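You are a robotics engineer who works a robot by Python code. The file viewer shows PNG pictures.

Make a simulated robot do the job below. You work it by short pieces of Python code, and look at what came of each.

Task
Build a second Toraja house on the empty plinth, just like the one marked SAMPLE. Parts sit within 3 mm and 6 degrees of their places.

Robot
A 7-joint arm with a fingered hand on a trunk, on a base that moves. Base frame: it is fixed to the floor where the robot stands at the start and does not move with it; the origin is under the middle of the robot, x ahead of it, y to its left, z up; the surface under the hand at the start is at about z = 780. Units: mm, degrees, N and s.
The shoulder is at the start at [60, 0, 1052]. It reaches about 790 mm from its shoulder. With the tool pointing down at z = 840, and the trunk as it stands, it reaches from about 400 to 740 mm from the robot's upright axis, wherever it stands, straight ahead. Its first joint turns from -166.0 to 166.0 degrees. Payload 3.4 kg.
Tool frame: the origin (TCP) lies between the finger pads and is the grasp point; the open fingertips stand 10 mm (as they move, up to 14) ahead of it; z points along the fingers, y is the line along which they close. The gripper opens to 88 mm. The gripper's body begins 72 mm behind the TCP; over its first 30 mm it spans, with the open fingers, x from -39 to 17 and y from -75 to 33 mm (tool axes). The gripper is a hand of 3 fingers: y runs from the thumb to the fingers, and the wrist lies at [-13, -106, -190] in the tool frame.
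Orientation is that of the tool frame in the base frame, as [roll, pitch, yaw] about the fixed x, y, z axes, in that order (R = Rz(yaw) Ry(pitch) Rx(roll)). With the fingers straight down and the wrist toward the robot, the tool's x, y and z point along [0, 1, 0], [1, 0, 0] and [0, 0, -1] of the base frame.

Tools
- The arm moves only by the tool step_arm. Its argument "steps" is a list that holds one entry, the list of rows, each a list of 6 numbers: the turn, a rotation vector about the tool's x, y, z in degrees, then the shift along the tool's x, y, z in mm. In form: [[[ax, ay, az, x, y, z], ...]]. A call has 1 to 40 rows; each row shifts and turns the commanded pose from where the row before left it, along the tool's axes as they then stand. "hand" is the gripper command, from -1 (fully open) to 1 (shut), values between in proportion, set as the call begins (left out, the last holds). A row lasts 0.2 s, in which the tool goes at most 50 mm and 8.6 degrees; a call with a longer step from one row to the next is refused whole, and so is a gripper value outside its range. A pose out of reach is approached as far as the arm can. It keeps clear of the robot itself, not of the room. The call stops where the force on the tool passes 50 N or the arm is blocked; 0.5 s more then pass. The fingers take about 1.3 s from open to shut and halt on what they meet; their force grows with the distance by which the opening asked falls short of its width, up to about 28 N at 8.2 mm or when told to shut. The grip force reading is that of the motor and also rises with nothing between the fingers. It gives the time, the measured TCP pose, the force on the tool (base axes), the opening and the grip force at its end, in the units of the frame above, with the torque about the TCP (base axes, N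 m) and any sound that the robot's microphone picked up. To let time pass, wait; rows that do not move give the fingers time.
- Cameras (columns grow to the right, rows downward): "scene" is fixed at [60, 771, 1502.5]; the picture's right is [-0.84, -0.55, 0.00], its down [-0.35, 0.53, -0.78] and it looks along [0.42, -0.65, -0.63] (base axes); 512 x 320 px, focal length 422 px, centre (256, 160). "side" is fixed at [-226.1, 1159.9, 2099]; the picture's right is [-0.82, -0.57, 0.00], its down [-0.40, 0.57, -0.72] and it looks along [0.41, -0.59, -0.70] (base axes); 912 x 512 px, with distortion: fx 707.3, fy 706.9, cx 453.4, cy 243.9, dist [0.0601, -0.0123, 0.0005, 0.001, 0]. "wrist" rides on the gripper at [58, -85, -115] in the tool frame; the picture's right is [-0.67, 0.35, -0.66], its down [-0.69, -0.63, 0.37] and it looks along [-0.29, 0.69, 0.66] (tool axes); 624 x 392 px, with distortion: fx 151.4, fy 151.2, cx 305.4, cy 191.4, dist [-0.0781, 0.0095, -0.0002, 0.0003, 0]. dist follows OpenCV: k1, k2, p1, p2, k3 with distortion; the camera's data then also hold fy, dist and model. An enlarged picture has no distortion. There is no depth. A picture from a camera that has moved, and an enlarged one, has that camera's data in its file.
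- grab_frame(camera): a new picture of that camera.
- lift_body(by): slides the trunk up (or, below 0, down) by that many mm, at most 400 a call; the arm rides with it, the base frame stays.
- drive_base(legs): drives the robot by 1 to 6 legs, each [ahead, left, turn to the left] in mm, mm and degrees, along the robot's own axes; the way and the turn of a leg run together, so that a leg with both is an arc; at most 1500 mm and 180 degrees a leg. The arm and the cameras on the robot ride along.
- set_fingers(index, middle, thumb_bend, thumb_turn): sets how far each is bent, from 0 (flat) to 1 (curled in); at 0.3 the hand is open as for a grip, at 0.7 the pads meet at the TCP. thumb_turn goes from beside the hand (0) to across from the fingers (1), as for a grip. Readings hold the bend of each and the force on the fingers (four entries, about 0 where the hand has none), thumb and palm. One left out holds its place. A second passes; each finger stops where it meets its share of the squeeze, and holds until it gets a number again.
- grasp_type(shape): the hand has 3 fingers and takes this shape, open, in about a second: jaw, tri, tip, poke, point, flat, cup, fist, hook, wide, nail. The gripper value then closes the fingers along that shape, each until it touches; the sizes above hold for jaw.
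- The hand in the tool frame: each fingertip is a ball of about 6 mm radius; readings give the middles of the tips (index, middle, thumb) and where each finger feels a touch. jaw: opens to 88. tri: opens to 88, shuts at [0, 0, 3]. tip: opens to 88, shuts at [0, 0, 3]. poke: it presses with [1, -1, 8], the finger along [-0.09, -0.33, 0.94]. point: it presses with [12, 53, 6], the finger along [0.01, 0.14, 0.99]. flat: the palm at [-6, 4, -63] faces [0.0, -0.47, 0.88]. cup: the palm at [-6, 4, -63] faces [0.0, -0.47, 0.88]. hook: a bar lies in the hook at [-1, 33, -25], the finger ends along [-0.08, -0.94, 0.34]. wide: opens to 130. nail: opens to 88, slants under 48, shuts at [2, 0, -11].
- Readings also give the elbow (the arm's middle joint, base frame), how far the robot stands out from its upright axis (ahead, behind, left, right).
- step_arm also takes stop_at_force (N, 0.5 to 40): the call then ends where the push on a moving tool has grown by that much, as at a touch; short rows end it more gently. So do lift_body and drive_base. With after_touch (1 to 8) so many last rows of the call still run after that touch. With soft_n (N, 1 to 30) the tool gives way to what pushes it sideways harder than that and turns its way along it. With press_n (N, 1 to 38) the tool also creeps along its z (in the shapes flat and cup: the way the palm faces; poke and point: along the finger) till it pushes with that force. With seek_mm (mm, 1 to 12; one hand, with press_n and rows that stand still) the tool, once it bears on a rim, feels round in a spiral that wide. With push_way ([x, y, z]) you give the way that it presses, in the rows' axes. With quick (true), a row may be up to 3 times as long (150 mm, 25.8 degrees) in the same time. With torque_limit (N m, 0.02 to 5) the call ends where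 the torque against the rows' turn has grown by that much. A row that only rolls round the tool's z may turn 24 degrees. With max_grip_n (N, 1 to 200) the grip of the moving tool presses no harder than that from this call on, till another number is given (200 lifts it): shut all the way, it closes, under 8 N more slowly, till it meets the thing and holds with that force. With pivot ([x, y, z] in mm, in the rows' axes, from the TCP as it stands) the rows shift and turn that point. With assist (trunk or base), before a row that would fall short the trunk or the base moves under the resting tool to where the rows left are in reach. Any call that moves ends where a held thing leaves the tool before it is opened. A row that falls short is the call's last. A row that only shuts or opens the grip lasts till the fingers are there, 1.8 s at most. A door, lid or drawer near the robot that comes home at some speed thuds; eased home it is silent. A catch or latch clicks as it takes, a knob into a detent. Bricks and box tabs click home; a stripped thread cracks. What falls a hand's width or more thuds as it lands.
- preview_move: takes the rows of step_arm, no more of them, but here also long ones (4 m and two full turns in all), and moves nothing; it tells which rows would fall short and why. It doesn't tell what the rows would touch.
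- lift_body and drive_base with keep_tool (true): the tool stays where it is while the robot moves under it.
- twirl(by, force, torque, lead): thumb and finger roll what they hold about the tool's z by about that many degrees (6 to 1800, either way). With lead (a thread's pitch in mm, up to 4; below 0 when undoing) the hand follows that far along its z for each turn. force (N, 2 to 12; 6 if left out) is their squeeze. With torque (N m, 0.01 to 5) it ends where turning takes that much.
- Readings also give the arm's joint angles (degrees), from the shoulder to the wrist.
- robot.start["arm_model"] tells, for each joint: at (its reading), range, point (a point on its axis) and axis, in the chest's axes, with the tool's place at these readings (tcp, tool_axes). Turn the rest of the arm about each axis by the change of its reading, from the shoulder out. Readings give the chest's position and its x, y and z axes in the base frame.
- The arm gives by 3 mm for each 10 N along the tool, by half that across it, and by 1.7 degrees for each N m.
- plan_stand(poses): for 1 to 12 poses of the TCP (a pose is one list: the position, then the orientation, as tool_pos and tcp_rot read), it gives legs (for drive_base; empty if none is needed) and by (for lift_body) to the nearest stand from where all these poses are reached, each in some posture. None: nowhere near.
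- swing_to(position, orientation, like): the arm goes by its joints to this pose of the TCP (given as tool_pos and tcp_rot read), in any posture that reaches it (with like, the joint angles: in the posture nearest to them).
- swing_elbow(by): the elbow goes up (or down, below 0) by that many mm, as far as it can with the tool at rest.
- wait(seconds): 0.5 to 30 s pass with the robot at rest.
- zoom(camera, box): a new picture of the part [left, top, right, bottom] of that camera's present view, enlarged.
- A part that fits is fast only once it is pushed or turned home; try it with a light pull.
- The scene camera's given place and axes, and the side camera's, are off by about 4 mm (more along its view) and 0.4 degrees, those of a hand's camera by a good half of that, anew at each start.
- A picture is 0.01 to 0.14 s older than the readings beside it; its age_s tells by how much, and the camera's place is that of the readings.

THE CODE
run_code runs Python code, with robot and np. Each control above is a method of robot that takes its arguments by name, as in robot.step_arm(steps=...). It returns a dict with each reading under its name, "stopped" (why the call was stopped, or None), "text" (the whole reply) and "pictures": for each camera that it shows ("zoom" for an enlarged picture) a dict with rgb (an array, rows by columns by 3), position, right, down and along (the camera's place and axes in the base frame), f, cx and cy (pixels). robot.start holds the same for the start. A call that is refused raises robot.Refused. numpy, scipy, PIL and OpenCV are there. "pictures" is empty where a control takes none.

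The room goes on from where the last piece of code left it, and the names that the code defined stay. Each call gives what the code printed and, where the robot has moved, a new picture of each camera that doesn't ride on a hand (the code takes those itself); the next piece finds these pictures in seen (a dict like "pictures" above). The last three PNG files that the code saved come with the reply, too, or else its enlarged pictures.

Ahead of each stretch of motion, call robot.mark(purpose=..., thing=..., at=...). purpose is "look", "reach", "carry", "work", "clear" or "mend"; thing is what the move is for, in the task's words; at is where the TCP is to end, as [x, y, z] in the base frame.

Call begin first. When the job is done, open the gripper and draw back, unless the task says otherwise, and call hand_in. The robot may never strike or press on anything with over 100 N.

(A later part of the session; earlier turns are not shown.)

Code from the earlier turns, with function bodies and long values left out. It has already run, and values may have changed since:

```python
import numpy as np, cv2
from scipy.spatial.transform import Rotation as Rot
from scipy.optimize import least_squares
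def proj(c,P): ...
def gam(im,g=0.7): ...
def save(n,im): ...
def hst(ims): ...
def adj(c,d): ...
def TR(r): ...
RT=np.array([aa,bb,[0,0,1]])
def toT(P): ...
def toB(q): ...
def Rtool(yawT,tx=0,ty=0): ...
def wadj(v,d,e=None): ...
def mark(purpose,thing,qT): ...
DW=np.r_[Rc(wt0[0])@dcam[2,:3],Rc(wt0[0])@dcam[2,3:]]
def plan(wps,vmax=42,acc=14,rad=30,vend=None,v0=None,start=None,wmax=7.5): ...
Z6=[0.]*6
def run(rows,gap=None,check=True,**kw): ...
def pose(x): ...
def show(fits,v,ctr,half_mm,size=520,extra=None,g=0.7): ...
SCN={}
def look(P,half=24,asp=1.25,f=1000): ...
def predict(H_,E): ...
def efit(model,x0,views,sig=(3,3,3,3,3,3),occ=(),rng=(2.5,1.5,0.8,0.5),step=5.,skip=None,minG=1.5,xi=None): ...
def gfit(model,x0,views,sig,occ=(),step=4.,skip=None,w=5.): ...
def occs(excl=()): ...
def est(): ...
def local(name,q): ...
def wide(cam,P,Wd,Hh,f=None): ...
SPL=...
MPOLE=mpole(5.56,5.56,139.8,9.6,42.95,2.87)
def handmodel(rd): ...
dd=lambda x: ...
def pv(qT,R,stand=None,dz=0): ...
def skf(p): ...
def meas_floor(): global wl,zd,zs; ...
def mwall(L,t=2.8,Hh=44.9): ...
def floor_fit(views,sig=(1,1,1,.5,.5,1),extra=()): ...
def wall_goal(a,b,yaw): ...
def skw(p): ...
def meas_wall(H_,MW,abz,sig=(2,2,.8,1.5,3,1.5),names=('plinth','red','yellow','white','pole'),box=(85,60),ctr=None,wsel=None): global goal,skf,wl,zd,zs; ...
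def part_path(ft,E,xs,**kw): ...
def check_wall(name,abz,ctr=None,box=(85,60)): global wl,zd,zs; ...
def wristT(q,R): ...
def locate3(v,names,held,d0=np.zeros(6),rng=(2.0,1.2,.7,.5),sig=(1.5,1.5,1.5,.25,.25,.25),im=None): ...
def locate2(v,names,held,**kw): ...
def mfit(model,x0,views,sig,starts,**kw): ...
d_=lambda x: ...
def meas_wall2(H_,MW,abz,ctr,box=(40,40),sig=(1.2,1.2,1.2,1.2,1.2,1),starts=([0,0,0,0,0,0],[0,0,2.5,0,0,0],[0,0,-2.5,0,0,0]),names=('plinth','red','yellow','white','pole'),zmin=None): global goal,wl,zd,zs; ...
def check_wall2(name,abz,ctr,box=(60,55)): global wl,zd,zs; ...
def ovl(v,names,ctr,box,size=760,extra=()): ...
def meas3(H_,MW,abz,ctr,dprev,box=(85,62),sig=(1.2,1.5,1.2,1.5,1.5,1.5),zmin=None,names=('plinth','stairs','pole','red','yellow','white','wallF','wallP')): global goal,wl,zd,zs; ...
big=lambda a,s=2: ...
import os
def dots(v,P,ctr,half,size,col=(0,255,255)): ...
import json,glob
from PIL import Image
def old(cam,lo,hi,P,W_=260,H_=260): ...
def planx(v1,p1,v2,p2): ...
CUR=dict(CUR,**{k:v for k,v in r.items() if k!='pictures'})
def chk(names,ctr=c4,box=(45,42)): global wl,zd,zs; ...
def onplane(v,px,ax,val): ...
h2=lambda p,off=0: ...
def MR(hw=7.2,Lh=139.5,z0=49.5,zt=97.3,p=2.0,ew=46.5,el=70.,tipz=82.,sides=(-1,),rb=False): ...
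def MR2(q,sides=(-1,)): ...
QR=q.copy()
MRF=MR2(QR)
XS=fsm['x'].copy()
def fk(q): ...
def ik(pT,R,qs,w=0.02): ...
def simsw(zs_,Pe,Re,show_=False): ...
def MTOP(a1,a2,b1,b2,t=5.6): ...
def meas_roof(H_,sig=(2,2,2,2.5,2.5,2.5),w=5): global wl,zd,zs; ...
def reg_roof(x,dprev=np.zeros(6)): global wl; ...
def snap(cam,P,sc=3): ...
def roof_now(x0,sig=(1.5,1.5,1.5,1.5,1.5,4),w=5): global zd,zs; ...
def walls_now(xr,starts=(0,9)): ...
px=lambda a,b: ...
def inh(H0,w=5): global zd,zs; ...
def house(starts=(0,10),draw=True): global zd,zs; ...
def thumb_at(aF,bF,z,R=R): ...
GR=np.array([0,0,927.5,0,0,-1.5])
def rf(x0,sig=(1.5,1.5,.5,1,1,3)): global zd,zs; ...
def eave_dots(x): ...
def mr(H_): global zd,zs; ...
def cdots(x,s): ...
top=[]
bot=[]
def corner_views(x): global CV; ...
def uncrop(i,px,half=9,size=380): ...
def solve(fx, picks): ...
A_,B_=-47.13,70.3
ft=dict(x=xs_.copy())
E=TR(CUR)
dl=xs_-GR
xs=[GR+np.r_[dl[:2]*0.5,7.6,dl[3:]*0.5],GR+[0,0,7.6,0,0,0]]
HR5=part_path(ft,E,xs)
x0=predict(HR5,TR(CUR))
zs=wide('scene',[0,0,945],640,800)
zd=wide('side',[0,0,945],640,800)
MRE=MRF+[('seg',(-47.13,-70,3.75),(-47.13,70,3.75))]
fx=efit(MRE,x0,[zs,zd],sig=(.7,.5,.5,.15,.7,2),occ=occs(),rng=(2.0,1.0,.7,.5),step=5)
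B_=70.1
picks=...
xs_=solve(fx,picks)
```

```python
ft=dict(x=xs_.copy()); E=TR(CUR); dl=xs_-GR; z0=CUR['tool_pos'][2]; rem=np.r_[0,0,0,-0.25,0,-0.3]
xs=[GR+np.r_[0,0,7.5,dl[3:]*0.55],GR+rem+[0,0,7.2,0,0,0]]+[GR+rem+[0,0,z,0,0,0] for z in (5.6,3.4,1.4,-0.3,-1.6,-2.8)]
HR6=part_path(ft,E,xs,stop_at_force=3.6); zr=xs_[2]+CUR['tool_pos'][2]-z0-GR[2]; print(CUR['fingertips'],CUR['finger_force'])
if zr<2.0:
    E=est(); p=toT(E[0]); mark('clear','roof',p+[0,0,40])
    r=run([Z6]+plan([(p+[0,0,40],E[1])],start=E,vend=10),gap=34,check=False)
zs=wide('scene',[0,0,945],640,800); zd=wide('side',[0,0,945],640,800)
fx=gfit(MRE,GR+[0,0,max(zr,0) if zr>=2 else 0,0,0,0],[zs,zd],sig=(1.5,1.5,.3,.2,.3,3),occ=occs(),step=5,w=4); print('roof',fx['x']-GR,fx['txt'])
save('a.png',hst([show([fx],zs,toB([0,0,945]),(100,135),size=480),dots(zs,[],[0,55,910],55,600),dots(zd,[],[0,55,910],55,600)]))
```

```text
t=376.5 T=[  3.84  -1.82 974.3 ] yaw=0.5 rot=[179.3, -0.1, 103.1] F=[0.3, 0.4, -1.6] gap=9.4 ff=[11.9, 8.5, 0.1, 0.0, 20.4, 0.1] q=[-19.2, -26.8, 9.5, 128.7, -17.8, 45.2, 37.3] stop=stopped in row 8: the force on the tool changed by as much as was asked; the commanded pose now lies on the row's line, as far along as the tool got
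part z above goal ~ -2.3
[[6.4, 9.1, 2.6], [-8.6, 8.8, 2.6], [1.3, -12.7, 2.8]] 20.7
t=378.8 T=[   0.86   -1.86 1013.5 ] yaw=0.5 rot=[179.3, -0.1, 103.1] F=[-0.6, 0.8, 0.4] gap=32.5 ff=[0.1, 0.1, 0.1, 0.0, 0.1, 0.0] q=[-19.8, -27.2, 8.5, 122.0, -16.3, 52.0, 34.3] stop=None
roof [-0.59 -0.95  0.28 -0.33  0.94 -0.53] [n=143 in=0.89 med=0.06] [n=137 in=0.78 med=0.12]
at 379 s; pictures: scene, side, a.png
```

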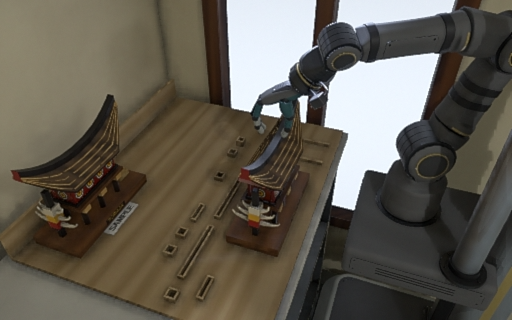

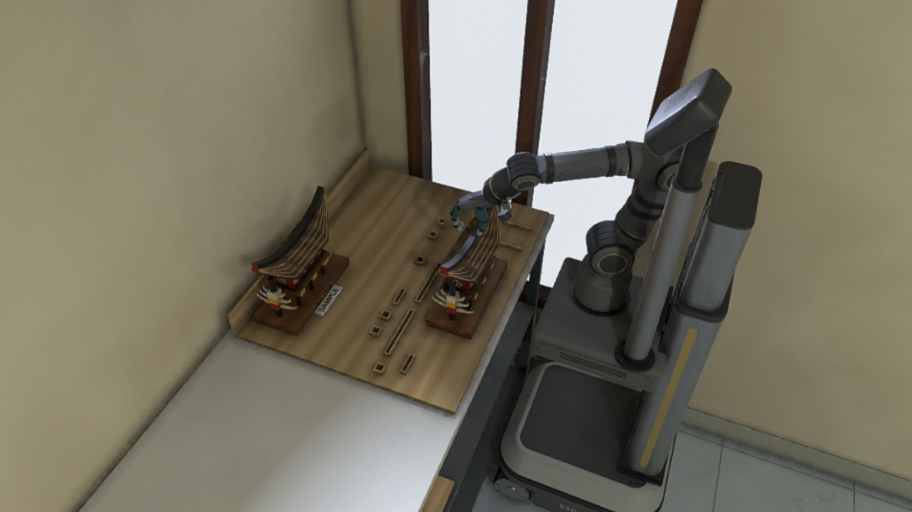

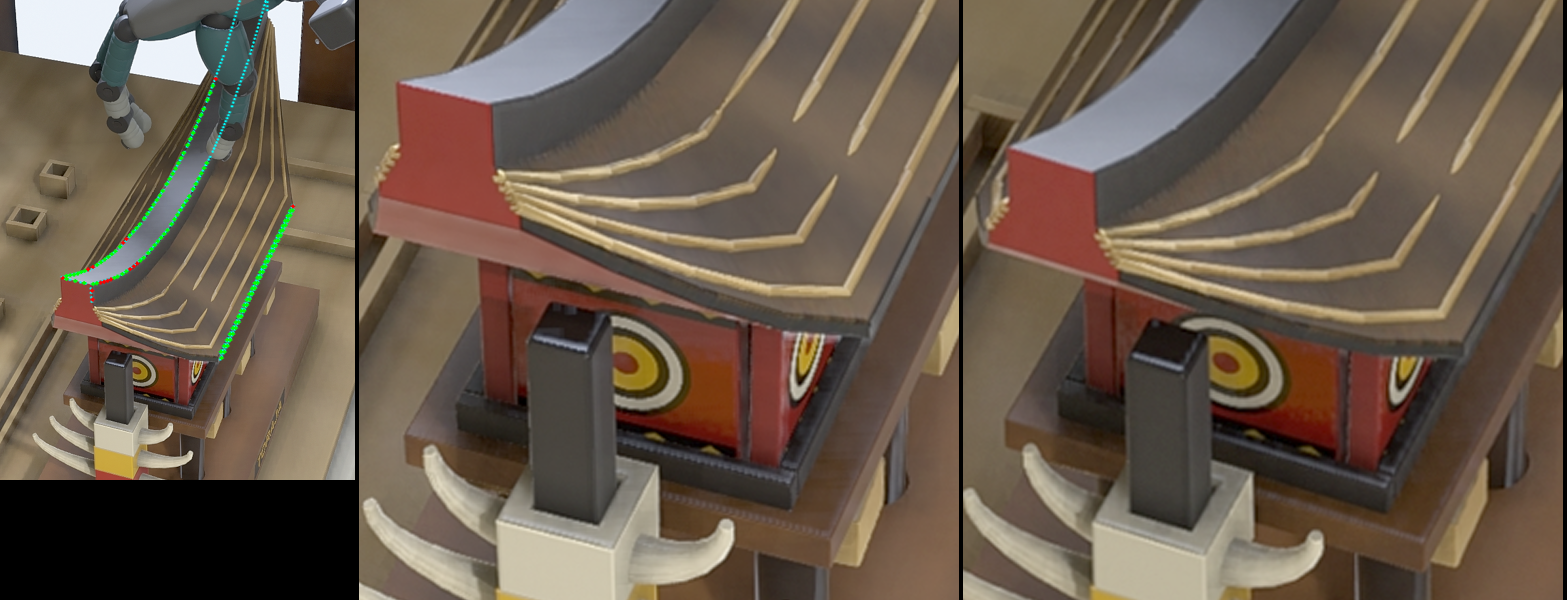

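```python
SCN['roof']=dict(x=fx['x'].copy(),model=MRE); E=est(); p=toT(E[0]); PF=np.array([20,-228,958.]); RF=Rtool(40)
wps=[(np.array([2,-30,1052.]),E[1]),(np.array([18,-222,1052.]),Rtool(32)),(PF,RF)]
qq=np.array(CUR['joint angles'])
for P_,R_ in [wps[0],(np.array([10,-125,1052.]),Rtool(16))]+wps[1:]:
    qq,e=ik(P_,R_,qq); pts=fk(qq)[2]; print(np.round(qq),'elbow',np.round(pts[3]),'wrist',np.round(pts[5]))
rows=plan(wps,start=E,rad=[22,40]); print(len(rows),robot.preview_move(steps=[rows])['text'][:200])
Pp,Rr=E; t,Rp=pose(fx['x']); ridge=np.array([t+Rp@[0,y,np.interp(abs(y),[0,35,70,105,139.8],QR[4:9])] for y in np.linspace(-139.8,139.8,80)]); dm=[]
for row in rows:
    Pp=Pp+Rr@np.array(row[3:]); Rr=Rr@Rot.from_rotvec(row[:3],degrees=True).as_matrix()
    H=np.array([Pp+Rr@[x,y,z] for x in (-15,12) for y in (-50,-25,25,55) for z in (5,-25)]); dm.append(np.linalg.norm(H[:,None]-ridge[None],axis=2).min())
print(np.round(dm))
```

```text
[-20. -29.   3. 116. -14.  58.  27.] elbow [-389. -167. 1193.] wrist [-106.  -44. 1240.]
[-30. -33. -24. 116.  -8.  58.  -8.] elbow [-393. -207. 1183.] wrist [ -88. -166. 1242.]
[-50. -36. -54. 105.  -7.  67. -38.] elbow [-368. -259. 1170.] wrist [ -65. -289. 1242.]
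[-56. -42. -66. 117. -11.  57. -49.] elbow [-365. -288. 1152.] wrist [ -53. -306. 1148.]
10 every row is in reach
fingertips at the last pose, as now bent (base frame): [[490.0, -22.0, 956.0], [501.0, -31.0, 956.0], [466.0, -63.0, 956.0]]
[44. 58. 49. 24. 23. 50. 67. 71. 79. 85.]
at 379 s; pictures: scene, side
```

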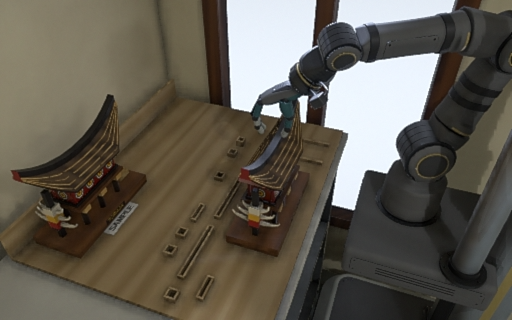

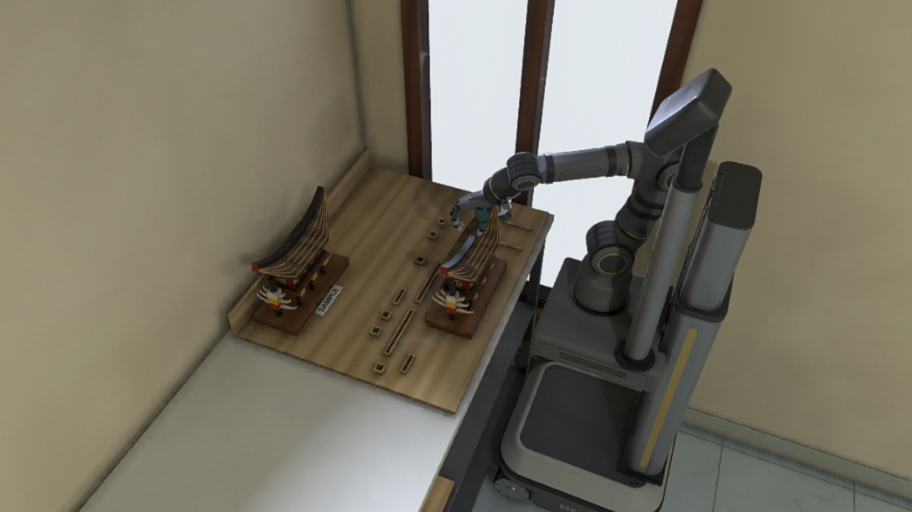

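```python
PF=np.array([25,-225,958.]); RF=Rtool(32); mark('clear','roof',PF)
r=run(plan([(np.array([2,-30,1066.]),E[1]),(np.array([22,-215,1066.]),Rtool(26))],start=E,rad=25,vmax=36,acc=11),gap=88); el=toT(np.array(r['elbow'])); print('elbow',el,r['stands out'])
if el[1]>-290:
    r=run(plan([(PF,RF)],start=est(),vmax=30,acc=10)); print('elbow',toT(np.array(r['elbow'])),r['stands out'])
w=look([0,-60,900],half=24,f=1100,asp=1.25); save('a.png',gam(w['rgb']))
```

```text
t=381.2 T=[  23.9  -217.03 1066.6 ] yaw=26.1 rot=[179.7, 0.0, 128.7] F=[0.8, 0.3, -0.2] gap=86.7 ff=[0.0, 0.0, 0.1, 0.1, 0.0, 0.0] q=[-38.4, -29.3, -47.2, 103.3, 0.4, 66.3, -37.1] stop=None
elbow [-368.9 -224.2 1187.2] [445.0, 275.0, 263.0, 270.0]
t=382.8 T=[  23.67 -224.46  957.2 ] yaw=32.1 rot=[-180.0, 0.1, 134.7] F=[0.0, -0.3, 0.0] gap=86.7 ff=[0.0, 0.1, 0.1, 0.0, 0.0, 0.0] q=[-43.5, -30.9, -59.9, 119.6, 1.7, 51.8, -51.5] stop=None
elbow [-364.91 -236.58 1177.  ] [445.0, 275.0, 263.0, 270.0]
at 383 s; pictures: scene, side, a.png
```

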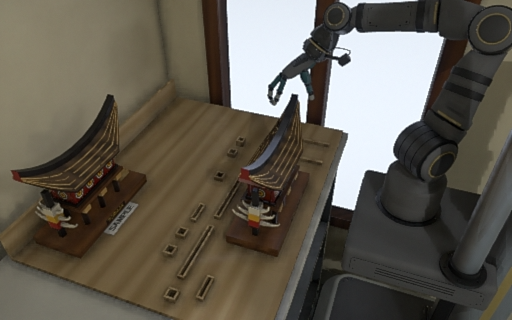

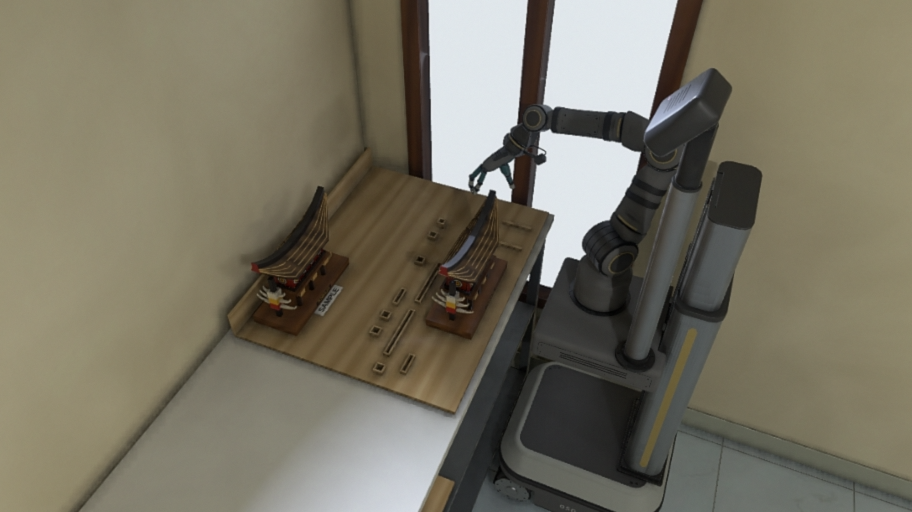

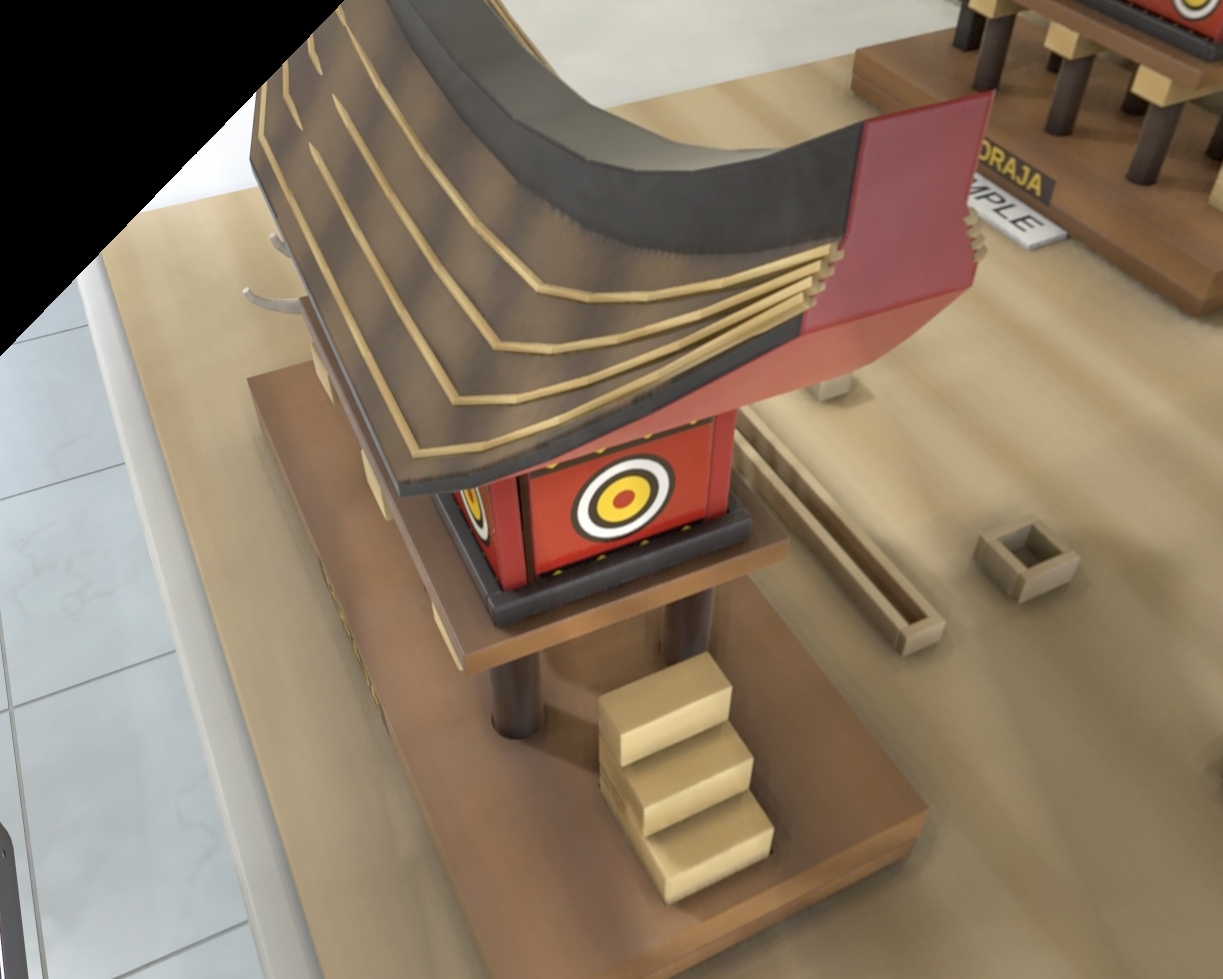

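```python
zs=wide('scene',[0,20,915],760,900); zd=wide('side',[0,20,915],760,900); ss=wide('scene',[379,165,905],900,800); sd2=wide('side',[379,165,905],900,800)
w=look([0,-50,885],half=30,f=1000,asp=1.2); RO2=[('box',(0,0,10),(47.1,70.3,10)),('box',(0,0,45),(26,100,22)),('box',(0,0,78),(12,140,20))]
SCN['roof']['x']=np.r_[fx['x'][:2],927.5,0,0,fx['x'][5]]; ro=(RO2,)+pose(SCN['roof']['x'])
for n,abz in (('wallN',(-25.5,0,0)),('wallF',(25.5,0,0)),('wallP',(0,64.3,-90)),('wallS',(0,-64.3,90))): SCN[n]['x']=wall_goal(*abz)+[0,0,1.5,0,0,0]
res=[locate3(w,['plinth','stairs'],ro,np.array(d0,float),rng=(2,1,.7,.5),sig=(1.2,1.2,1.2,.2,.2,.2)) for d0 in (np.zeros(6),[1,1,0,0,0,0],[-1,-1,0,0,0,0])]; res.sort(key=lambda c:-c['score']); wl=res[0]; print(wl['score'],wl['n'],wl['d'])
OFF=np.r_[SPL['x'][:3]-SCN['plinth']['x'][:3],0,0,0]; print('offset',OFF)
def cmp(n,sig,zmin=2,extra=None,w_=2.0,mine=None):
    m=SCN[n]['model']; x=SCN[n]['x'].copy(); sk=skf if n=='floor' else (lambda p:p[:,2]<zmin)
    oc=occs([n,'roof'])+([] if n=='roof' else [ro]); ocs=[(o[0],o[1]+toB(OFF[:3])-toB([0,0,0]),o[2]) for o in oc[1:]]
    try:
        f=gfit(m,x,mine or [zs,zd],sig=sig,occ=oc,step=2.5,w=w_,skip=sk); fs_=gfit(m,x+OFF,[ss,sd2],sig=sig,occ=ocs,step=2.5,w=w_,skip=sk)
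        print('%-7s'%n,'mine',np.round(f['x'],1),'| mine-sample',np.round(f['x']-(fs_['x']-OFF),1),f['txt'],fs_['txt']); return f,fs_
    except Exception as e: print(n,'no edges',e); return None,None
F={}
F['pole']=cmp('pole',(.6,.6,.3,1.5,1.5,4),zmin=16)
for n in ('red','yellow','white'): F[n]=cmp(n,(1,1,.5,1,1,4))
F['floor']=cmp('floor',(.7,.7,.15,.1,.1,1),mine=[zs,zd,wl],w_=1.5)
F['roof']=cmp('roof',(1.5,1.5,.2,.1,.3,2))
for n in ('wallN','wallF','wallP','wallS'): F[n]=cmp(n,(.6,.6,.3,2,2,.5) ,zmin=8,mine=[zs,zd,wl])
for n in ('beam1','beam2','beam3'): F[n]=cmp(n,(1,1,.3,.3,.3,1),mine=[zs,zd,wl])
F['stairs']=cmp('stairs',(1,1,.3,.3,.3,2),zmin=15,mine=[wl])
for n in ('posth4','posth5','posth6'): F[n]=cmp(n,(.7,.7,.1,1,1,.1),zmin=15,mine=[zs,zd,wl])
save('a.png',hst([show([F[n][0] for n in ('pole','red','yellow','white') if F[n][0]],zs,toB([0,102,885]),(55,70),size=520),show([F[n][1] for n in ('pole','red','yellow','white') if F[n][1]],ss,toB(np.array([0,102,885])+OFF[:3]),(55,70),size=520)]))
save('b.png',hst([gam(zd['rgb']),gam(sd2['rgb'])]))
```

```text
149 185 [ 2.25  0.3  -2.87  0.07  0.52 -0.13]
offset [379.28 144.69   0.27   0.     0.     0.  ]
pole    mine [  0.3 102.6 805.8  -0.3  -0.2  -8.6] | mine-sample [ 0.1 -0.3  0.3 -0.5 -0.2 -8. ] [n=57 in=0.81 med=0.08] [n=56 in=0.82 med=0.13] [n=64 in=0.84 med=0.10] [n=64 in=0.73 med=0.16]
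red     mine [  0.1 102.  852.2  -0.1   0.2  -1.4] | mine-sample [-0.5  0.1  0.2 -0.1  0.  -2.3] [n=20 in=1.00 med=0.04] [n=20 in=1.00 med=0.03] [n=10 in=1.00 med=0.04] [n=11 in=1.00 med=0.05]
yellow  mine [  0.5 102.6 870.3  -0.2  -0.9   0.1] | mine-sample [-0.1  0.6  0.3 -0.2 -0.9 -1.2] [n=20 in=0.90 med=0.09] [n=20 in=0.85 med=0.11] [n=13 in=1.00 med=0.03] [n=10 in=1.00 med=0.06]
white   mine [ -0.7 102.6 887.9   0.5   0.9  -2. ] | mine-sample [-1.1  0.3  0.   0.1 -0.3 -2. ] [n=47 in=0.87 med=0.09] [n=48 in=0.90 med=0.06] [n=46 in=0.87 med=0.07] [n=43 in=0.93 med=0.05]
floor   mine [  0.1  -0.2 874.   -0.    0.2  -1.6] | mine-sample [-1.  -0.5 -0.5 -0.1  0.1 -1.6] [n=163 in=0.77 med=0.07] [n=155 in=0.68 med=0.23] [n=180 in=0.82 med=0.11] [n=212 in=0.73 med=0.13] [n=199 in=0.69 med=0.15]
roof    mine [ -0.5  -0.8 927.8  -0.3   0.8  -2. ] | mine-sample [-0.8 -1.2  0.5 -0.4  0.8 -2.1] [n=272 in=0.82 med=0.10] [n=293 in=0.78 med=0.13] [n=287 in=0.80 med=0.09] [n=284 in=0.65 med=0.21]
wallN   mine [-24.1   0.8 882.5   0.9  -0.1  -1.9] | mine-sample [ 0.3 -0.4  0.  -0.2 -0.8 -0.9] [n=12 in=0.92 med=0.10] [n=12 in=0.75 med=0.13] [n=12 in=1.00 med=0.06] [n=16 in=0.88 med=0.10] [n=12 in=0.92 med=0.07]
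wallF   mine [ 26.4  -1.  882.5  -0.3  -0.3  -1.4] | mine-sample [ 0.6 -0.2  0.  -0.1 -0.4  0.2] [n=8 in=1.00 med=0.05] [n=3 in=1.00 med=0.13] [n=9 in=1.00 med=0.03] [n=5 in=1.00 med=0.02]
wallP   mine [  2.3  64.3 882.5  -0.8   1.8 -91.6] | mine-sample [-0.  -0.3 -0.  -0.7  1.7 -0.1] [n=7 in=0.86 med=0.06] [n=3 in=0.00 med=0.64] [n=5 in=1.00 med=0.05]
wallS no edges need at least one array to concatenate
beam1   mine [  0.1 -55.  861.5  -0.    0.    0. ] | mine-sample [-0.5 -1.2  0.  -0.   0.  -0.7] [n=1 in=1.00 med=0.01] [n=3 in=1.00 med=0.12] [n=6 in=1.00 med=0.13] [n=5 in=0.80 med=0.06]
beam2   mine [  0.4  -1.3 861.9  -0.    0.   -1. ] | mine-sample [-0.4 -1.7 -0.  -0.   0.  -1.3] [n=5 in=1.00 med=0.15] [n=5 in=1.00 med=0.10] [n=2 in=0.50 med=0.25] [n=7 in=1.00 med=0.09] [n=6 in=1.00 med=0.04]
beam3   mine [  1.7  53.2 861.9   0.5   0.4   0.6] | mine-sample [ 1.  -2.6 -0.2  0.  -0.1  0.1] [n=7 in=0.43 med=0.33] [n=7 in=0.86 med=0.07] [n=4 in=1.00 med=0.16] [n=14 in=1.00 med=0.04] [n=14 in=1.00 med=0.02]
stairs  mine [  -0.  -100.9  805.1   -0.5    0.3  -90.4] | mine-sample [ 0.2 -0.7 -1.  -0.4  0.1 -0.7] [n=160 in=0.84 med=0.15] [n=25 in=0.72 med=0.12] [n=6 in=0.83 med=0.06]
posth4  mine [-25.6 -54.7 806.5   0.6   0.1   0. ] | mine-sample [ 0.6 -0.8 -0.   0.4  0.4  0. ] [n=4 in=1.00 med=0.06] [n=5 in=0.20 med=0.53] [n=16 in=0.62 med=0.12] [n=20 in=0.90 med=0.08] [n=14 in=0.86 med=0.08]
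posth5  mine [-25.    0.9 806.5   0.6  -1.9  -0. ] | mine-sample [ 1.6 -0.2  0.   1.5 -1.7 -0. ] [n=7 in=1.00 med=0.11] [n=8 in=1.00 med=0.12] [n=21 in=0.90 med=0.20] [n=14 in=0.57 med=0.08]
posth6  mine [-25.7  55.5 806.5   0.4  -0.7  -0. ] | mine-sample [-0.3 -0.2  0.   0.4 -1.  -0. ] [n=15 in=0.80 med=0.13] [n=14 in=1.00 med=0.05] [n=20 in=0.55 med=0.06] [n=18 in=0.56 med=0.11]
at 383 s; pictures: a.png, b.png
```

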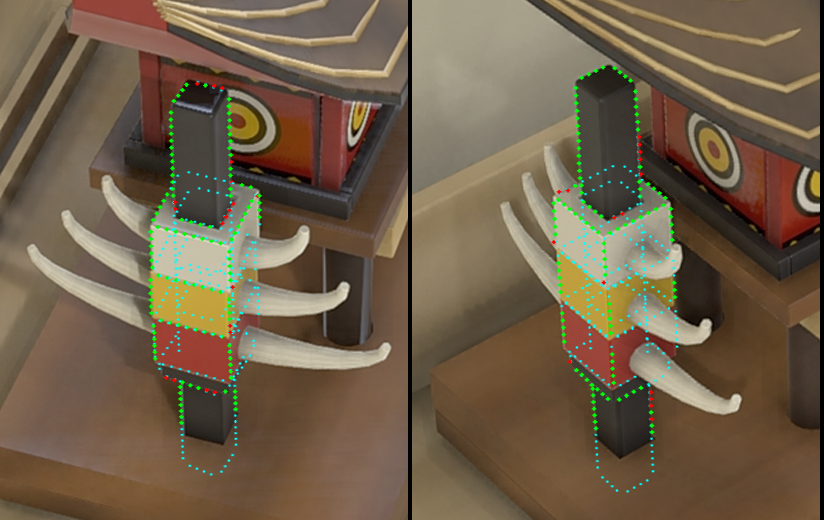

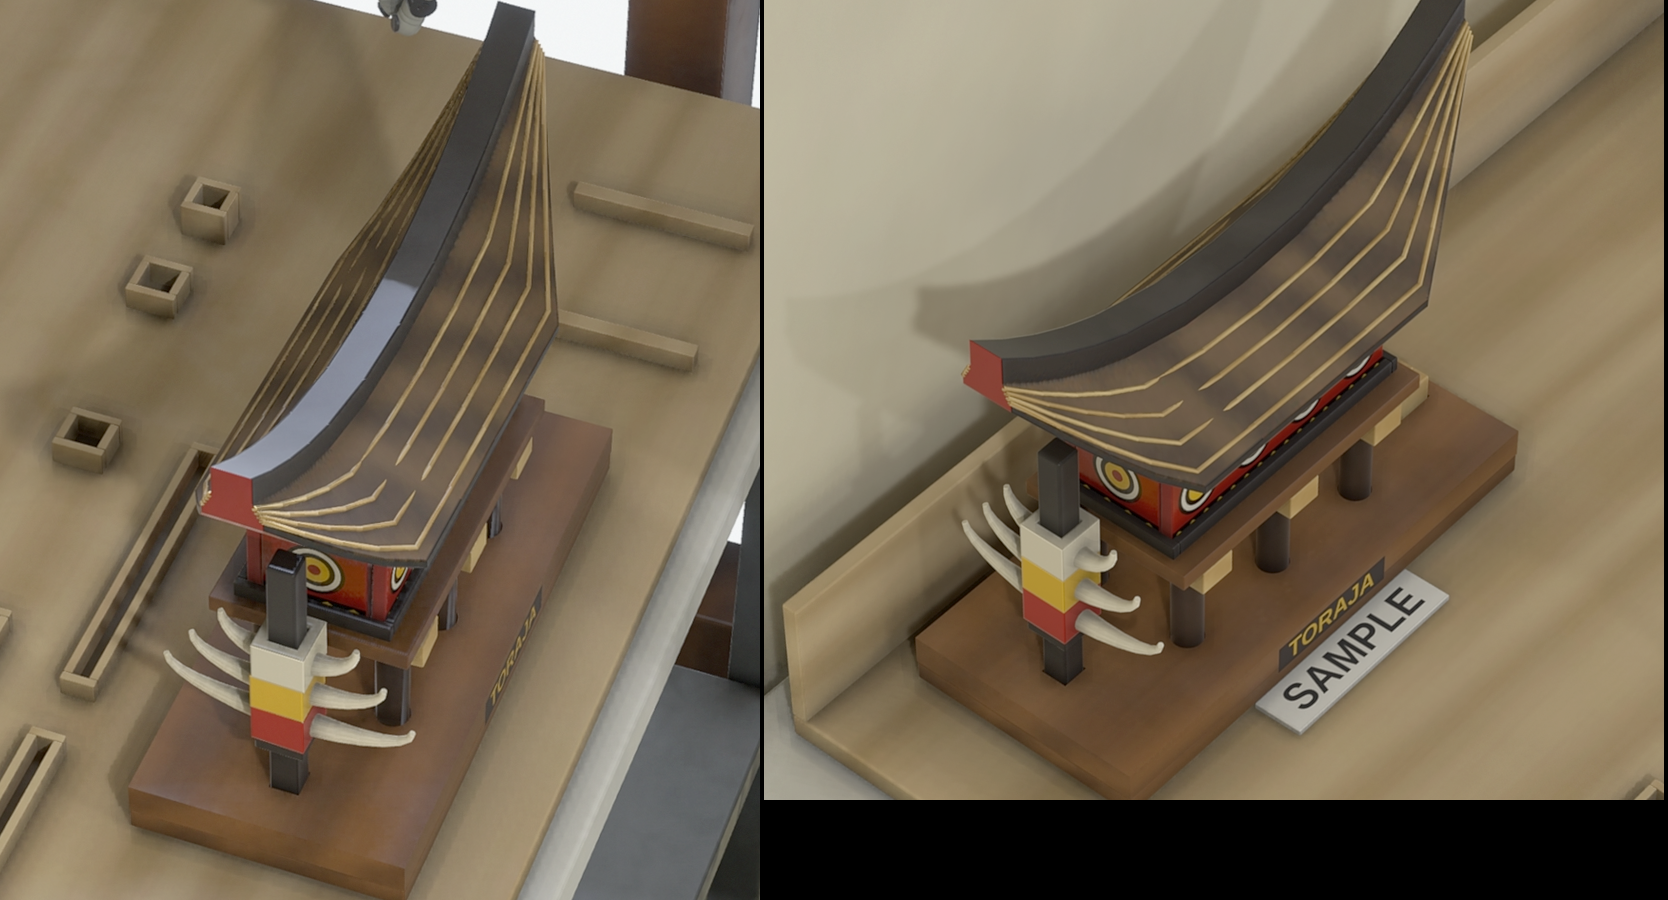

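```python
fl=sorted(glob.glob('pics/*.json'),key=lambda s:int(os.path.basename(s).split('_')[0])); print(MPOLE)
def orth(v,c,z,half,res=0.08):
    aa,bb=np.meshgrid(np.arange(c[0]+half,c[0]-half,-res),np.arange(c[1]+half,c[1]-half,-res),indexing='ij'); Pg=np.stack([aa,bb,np.full_like(aa,z)],-1).reshape(-1,3)
    q_=proj(v,np.array([toB([0,0,0])])+Pg@RT).reshape(aa.shape+(2,)).astype(np.float32); return cv2.remap(gam(v['rgb'],0.55),q_[...,0],q_[...,1],cv2.INTER_CUBIC)
Pt=toB([0,102.7,945.5]); best=[]
for s in fl:
    if 'zoom' not in s or int(os.path.basename(s).split('_')[0])<3200: continue
    j=json.load(open(s)); pos=np.array(j['position'])
    if np.linalg.norm(pos-Pt)<175 and pos[2]>1030:
        j={k:(np.array(v) if isinstance(v,list) else v) for k,v in j.items()}; q_=np.ravel(proj(j,Pt))
        if 100<q_[0]<524 and 80<q_[1]<312 and (Pt-pos)@j['along']>0: best.append((s,j,np.round(toT(pos))))
print([(b[0],b[2]) for b in best][:12]); ims=[]; seenp=[]
for s,j,pos in best:
    if any(np.linalg.norm(pos-p_)<5 for p_ in seenp) or len(ims)>=3: continue
    seenp.append(pos); j['rgb']=np.array(Image.open(s[:-4]+'png').convert('RGB')); ims.append(orth(wadj(j,DW),(0,102.7),945.5,14))
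ims.append(orth(old('side',3200,3700,[0,102.7,945.5]) if False else zd,(0,102.7),945.5,14))
for im in ims:
    for k in (87,175,262): cv2.line(im,(k,0),(k,349),(0,255,0),1); cv2.line(im,(0,k),(349,k),(0,255,0),1)
save('a.png',hst(ims))
print(SCN['beam3']['model'])
def bdots(n,x=None):
    m=SCN[n]['model'][0]; c,h=np.array(m[1],float),np.array(m[2],float); t,Rp=pose(SCN[n]['x'] if x is None else x)
    return [toT(t+Rp@(c+h*[-1,sy,sz])) for sy in (-1,1) for sz in (-1,1)]
top=[];bot=[]
for n,b_ in (('beam3',55),('beam2',0),('beam1',-55)):
    x=np.array([0,0.7+b_,861.9,0,0,0.]); P_=bdots(n,x); c=np.mean(P_,0)
    top.append(dots(zs,P_,c,16,380,(0,255,0))); P2_=[p_+OFF[:3] for p_ in P_]; bot.append(dots(ss,P2_,c+OFF[:3],16,380,(0,255,0)))
save('b.png',np.vstack([hst(top),hst(bot)]))
```

```text
[('box', (0, 0, 69.9), (5.56, 5.56, 69.9), 's'), ('box', (0, 0, 42.95), (9.6, 9.6, 2.87), 's')]
[('pics/3263_zoom.json', array([ -48.,  144., 1065.])), ('pics/3283_zoom.json', array([ -82.,   60., 1054.])), ('pics/3319_zoom.json', array([ -82.,   61., 1040.]))]
Traceback (most recent call last):
  File "code191", line 15, in <module>
    seenp.append(pos); j['rgb']=np.array(Image.open(s[:-4]+'png').convert('RGB')); ims.append(orth(wadj(j,DW),(0,102.7),945.5,14))
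                                                                                                   ~~~~^^^^^^
KeyError: 'Rw'
at 383 s; pictures: none, as the robot has not moved
```

```python
ims=[]
for s,j,pos in best[:3]:
    j['rgb']=np.array(Image.open(s[:-4]+'png').convert('RGB')); ims.append(orth(j,(0,102.7),945.5,14))
ims.append(orth(old('side',3330,3400,[0,102.7,945.5]),(0,102.7),945.5,14))
for im in ims:
    for k in (87,175,262): cv2.line(im,(k,0),(k,349),(0,255,0),1); cv2.line(im,(0,k),(349,k),(0,255,0),1)
save('a.png',hst(ims))
print(SCN['beam3']['model'])
def bdots(n,x=None):
    m=SCN[n]['model'][0]; c,h=np.array(m[1],float),np.array(m[2],float); t,Rp=pose(SCN[n]['x'] if x is None else x)
    return [toT(t+Rp@(c+h*[-1,sy,sz])) for sy in (-1,1) for sz in (-1,1)]
top=[];bot=[]
for n,b_ in (('beam3',55),('beam2',0),('beam1',-55)):
    x=np.array([0,0.7+b_,861.9,0,0,0.]); P_=bdots(n,x); c=np.mean(P_,0)
    top.append(dots(zs,P_,c,16,380,(0,255,0))); P2_=[p_+OFF[:3] for p_ in P_]; bot.append(dots(ss,P2_,c+OFF[:3],16,380,(0,255,0)))
save('b.png',np.vstack([hst(top),hst(bot)]))
```

```text
[('box', (0, 0, 5.675), (41.9, 9.05, 5.675)), ('ring', (26, 0, 11.35), 4.55), ('ring', (-26, 0, 11.35), 4.55), ('cyl', (0, 0, 14.35), 4.0, 3)]
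at 383 s; pictures: a.png, b.png
```

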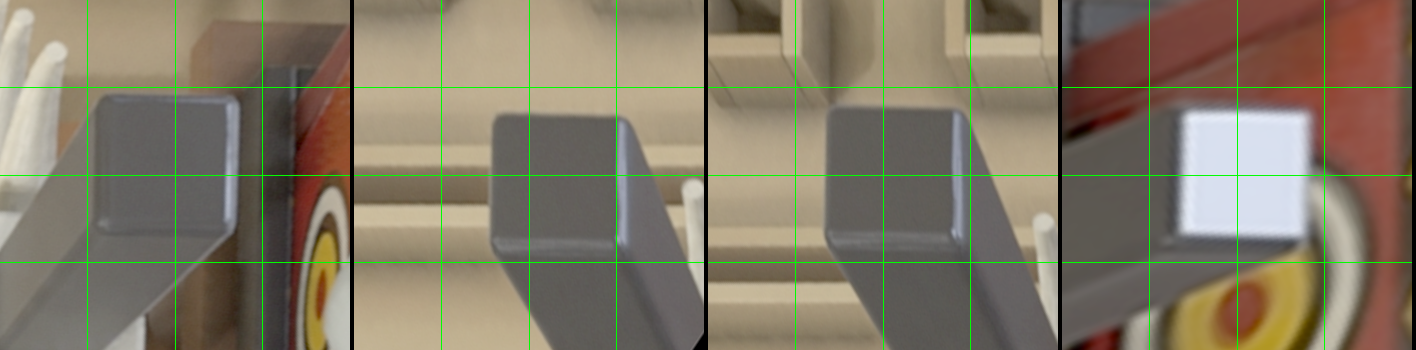

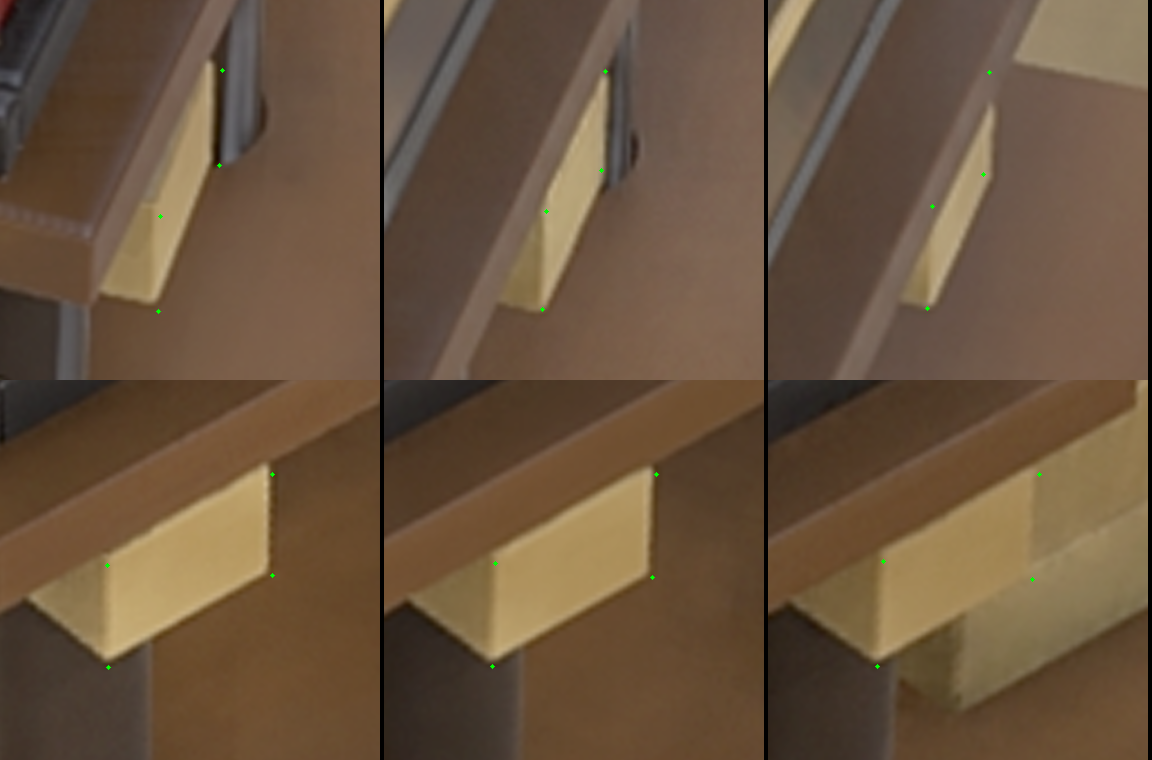

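```python
B,tp,Rt=handmodel(CUR); t,Rp=pose(SCN['roof']['x']); ys=np.linspace(-139.8,139.8,100)
pts=np.array([t+Rp@[x,y,np.interp(abs(y),[0,35,70,105,139.8],QR[4:9])-dz] for y in ys for x in (-12,12) for dz in (0,23)]+[t+Rp@[x,-70,0] for x in (-47,0,47)])
print('hand to roof',min(np.linalg.norm(pts-(tp+Rt@np.array(m[1],float)),axis=1).min()-m[2] for m in B if m[0]=='ball'),'camera',np.linalg.norm(pts-(tp+Rt@[58,-85,-115]),axis=1).min())
print('sample roof moved',np.round(F['roof'][1]['x']-XS,2))
a0=robot.start['pictures']['side']['rgb']; a1=robot.grab_frame(camera='side')['pictures']['side']['rgb']
save('a.png',hst([big(a0[120:440,200:600]),big(a1[120:440,200:600])]))
```

```text
hand to roof 59.13356716444605 camera 110.74908393936114
sample roof moved [ 0.1   0.2  -0.01  0.06 -0.09  0.01]
at 383 s; pictures: a.png
```

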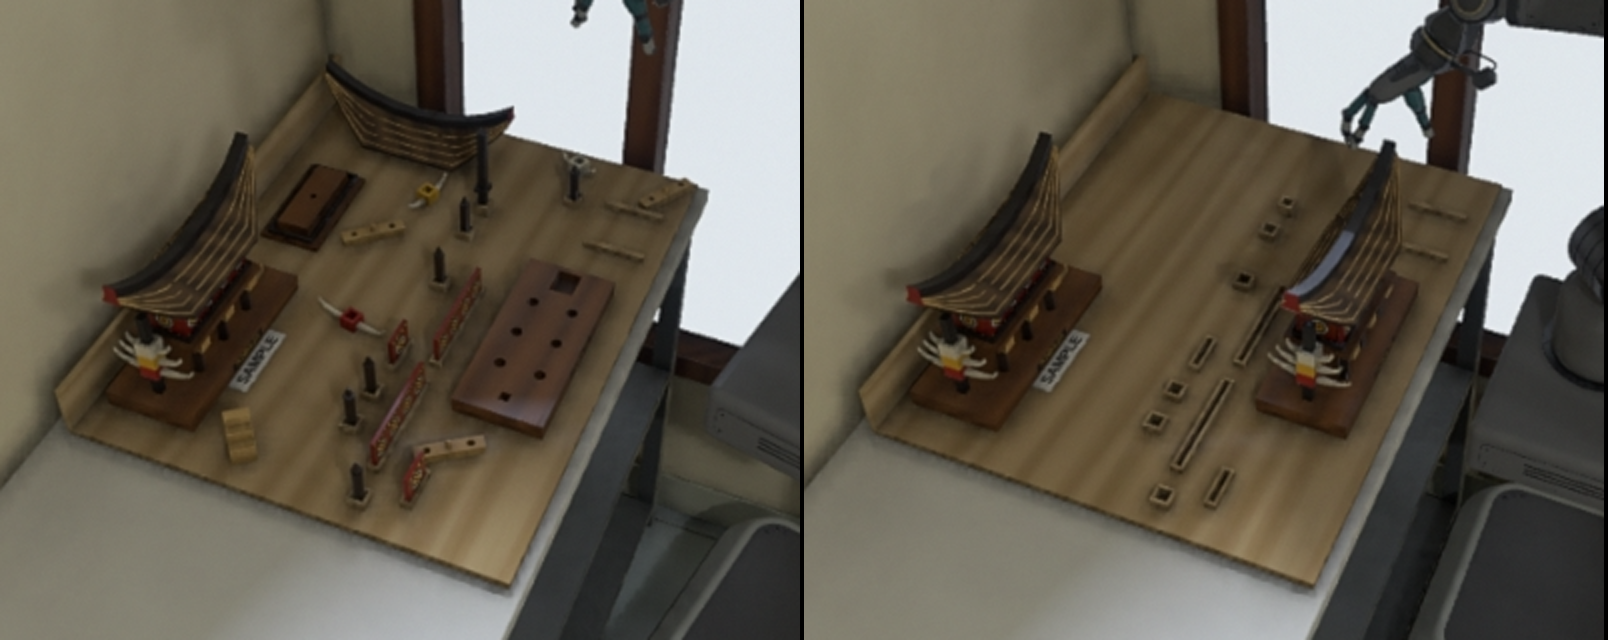

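```python
E=est(); p=toT(E[0]); PE=p+[25,-5,180]; mark('clear','roof',PE)
r=run(plan([(PE,E[1])],start=E,vmax=36,acc=11)); print(toT(np.array(r['elbow'])))
zs=wide('scene',[0,20,915],760,900); zd=wide('side',[0,20,915],760,900)
f=gfit(MRE,F['roof'][0]['x'],[zs,zd],sig=(1.5,1.5,.2,.1,.3,2),step=5,w=2); print('roof',f['x'],f['txt'])
save('a.png',hst([gam(zs['rgb']),gam(zd['rgb'])]))
```

```text
t=384.9 T=[  49.38 -228.18 1139.4 ] yaw=32.1 rot=[-179.9, 0.1, 134.7] F=[-0.1, 0.6, -0.6] gap=86.7 ff=[0.0, 0.1, 0.0, 0.1, 0.1, 0.0] q=[-58.8, -16.7, -70.4, 77.1, 10.3, 82.3, -45.7] stop=None
[-303.15 -205.24 1202.5 ]
roof [ -0.62  -1.14 927.9   -0.41   0.94  -2.03] [n=162 in=0.88 med=0.07] [n=171 in=0.78 med=0.13]
at 385 s; pictures: scene, side, a.png
```

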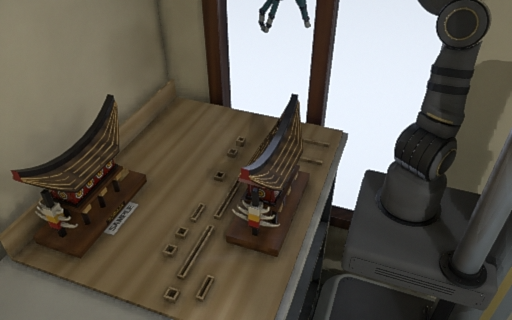

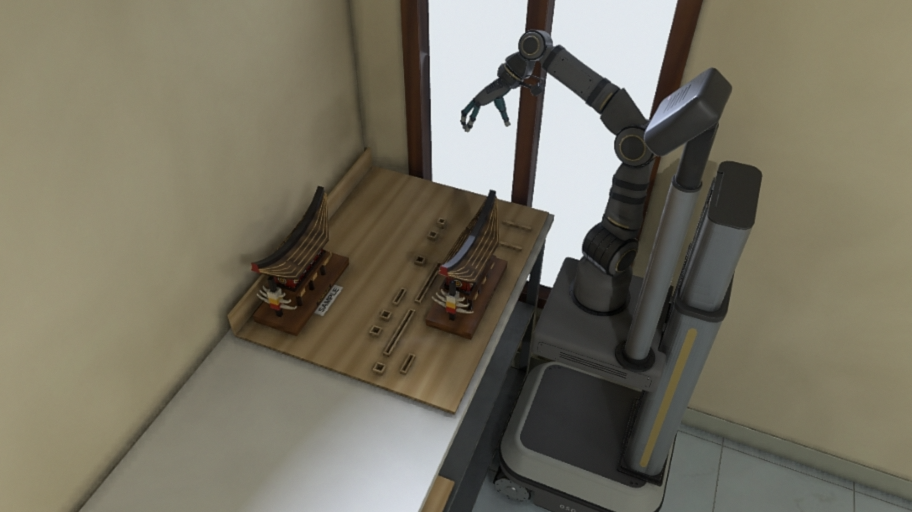

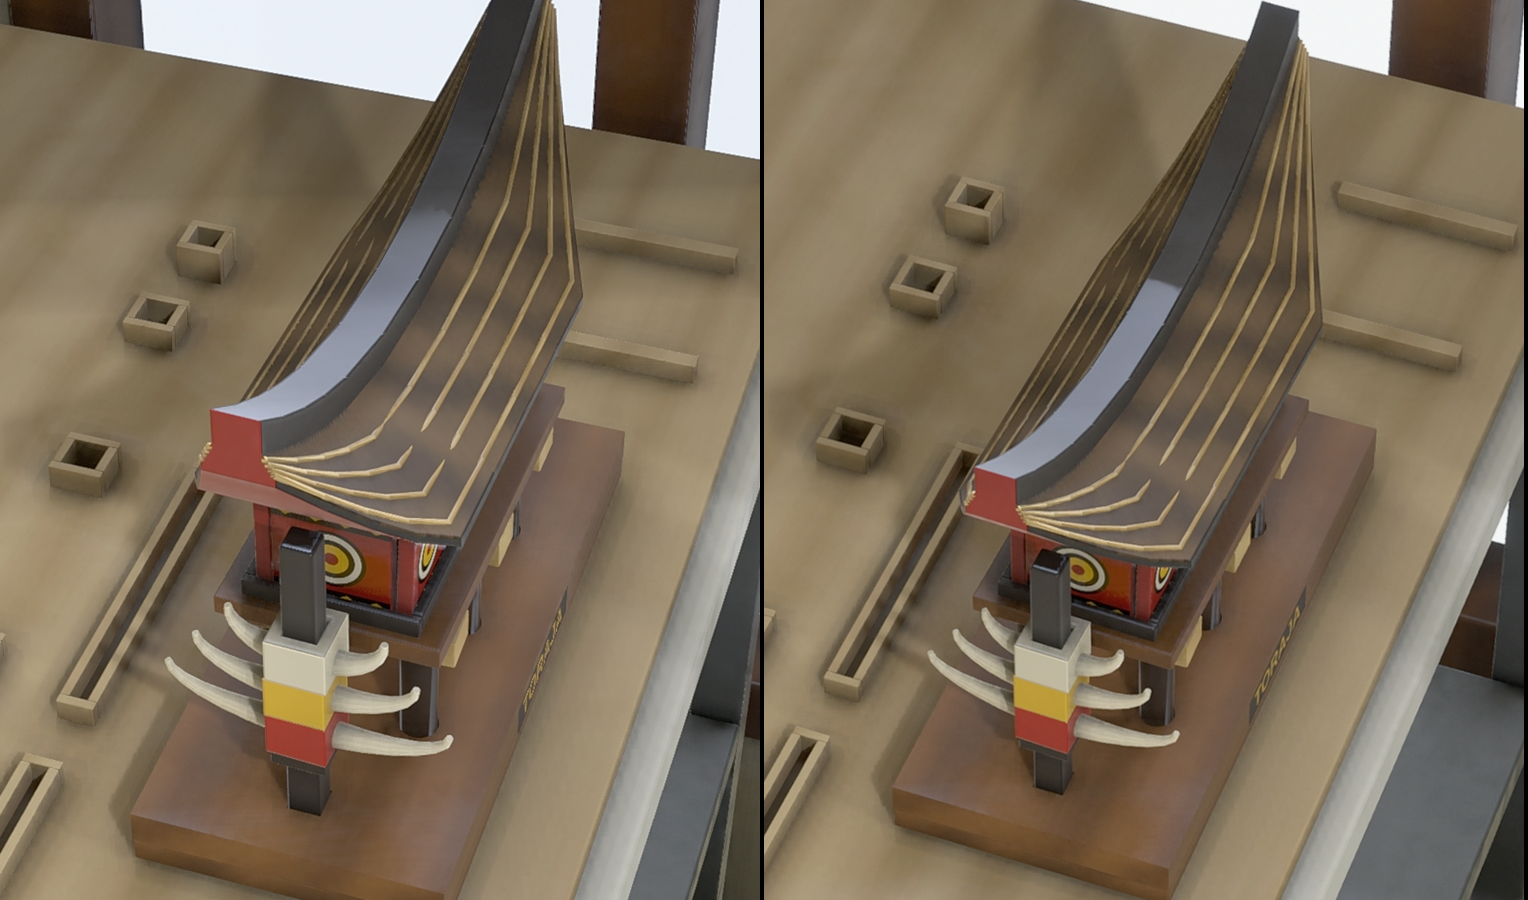

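Request:
hand_in()

```text
Handed in.
```

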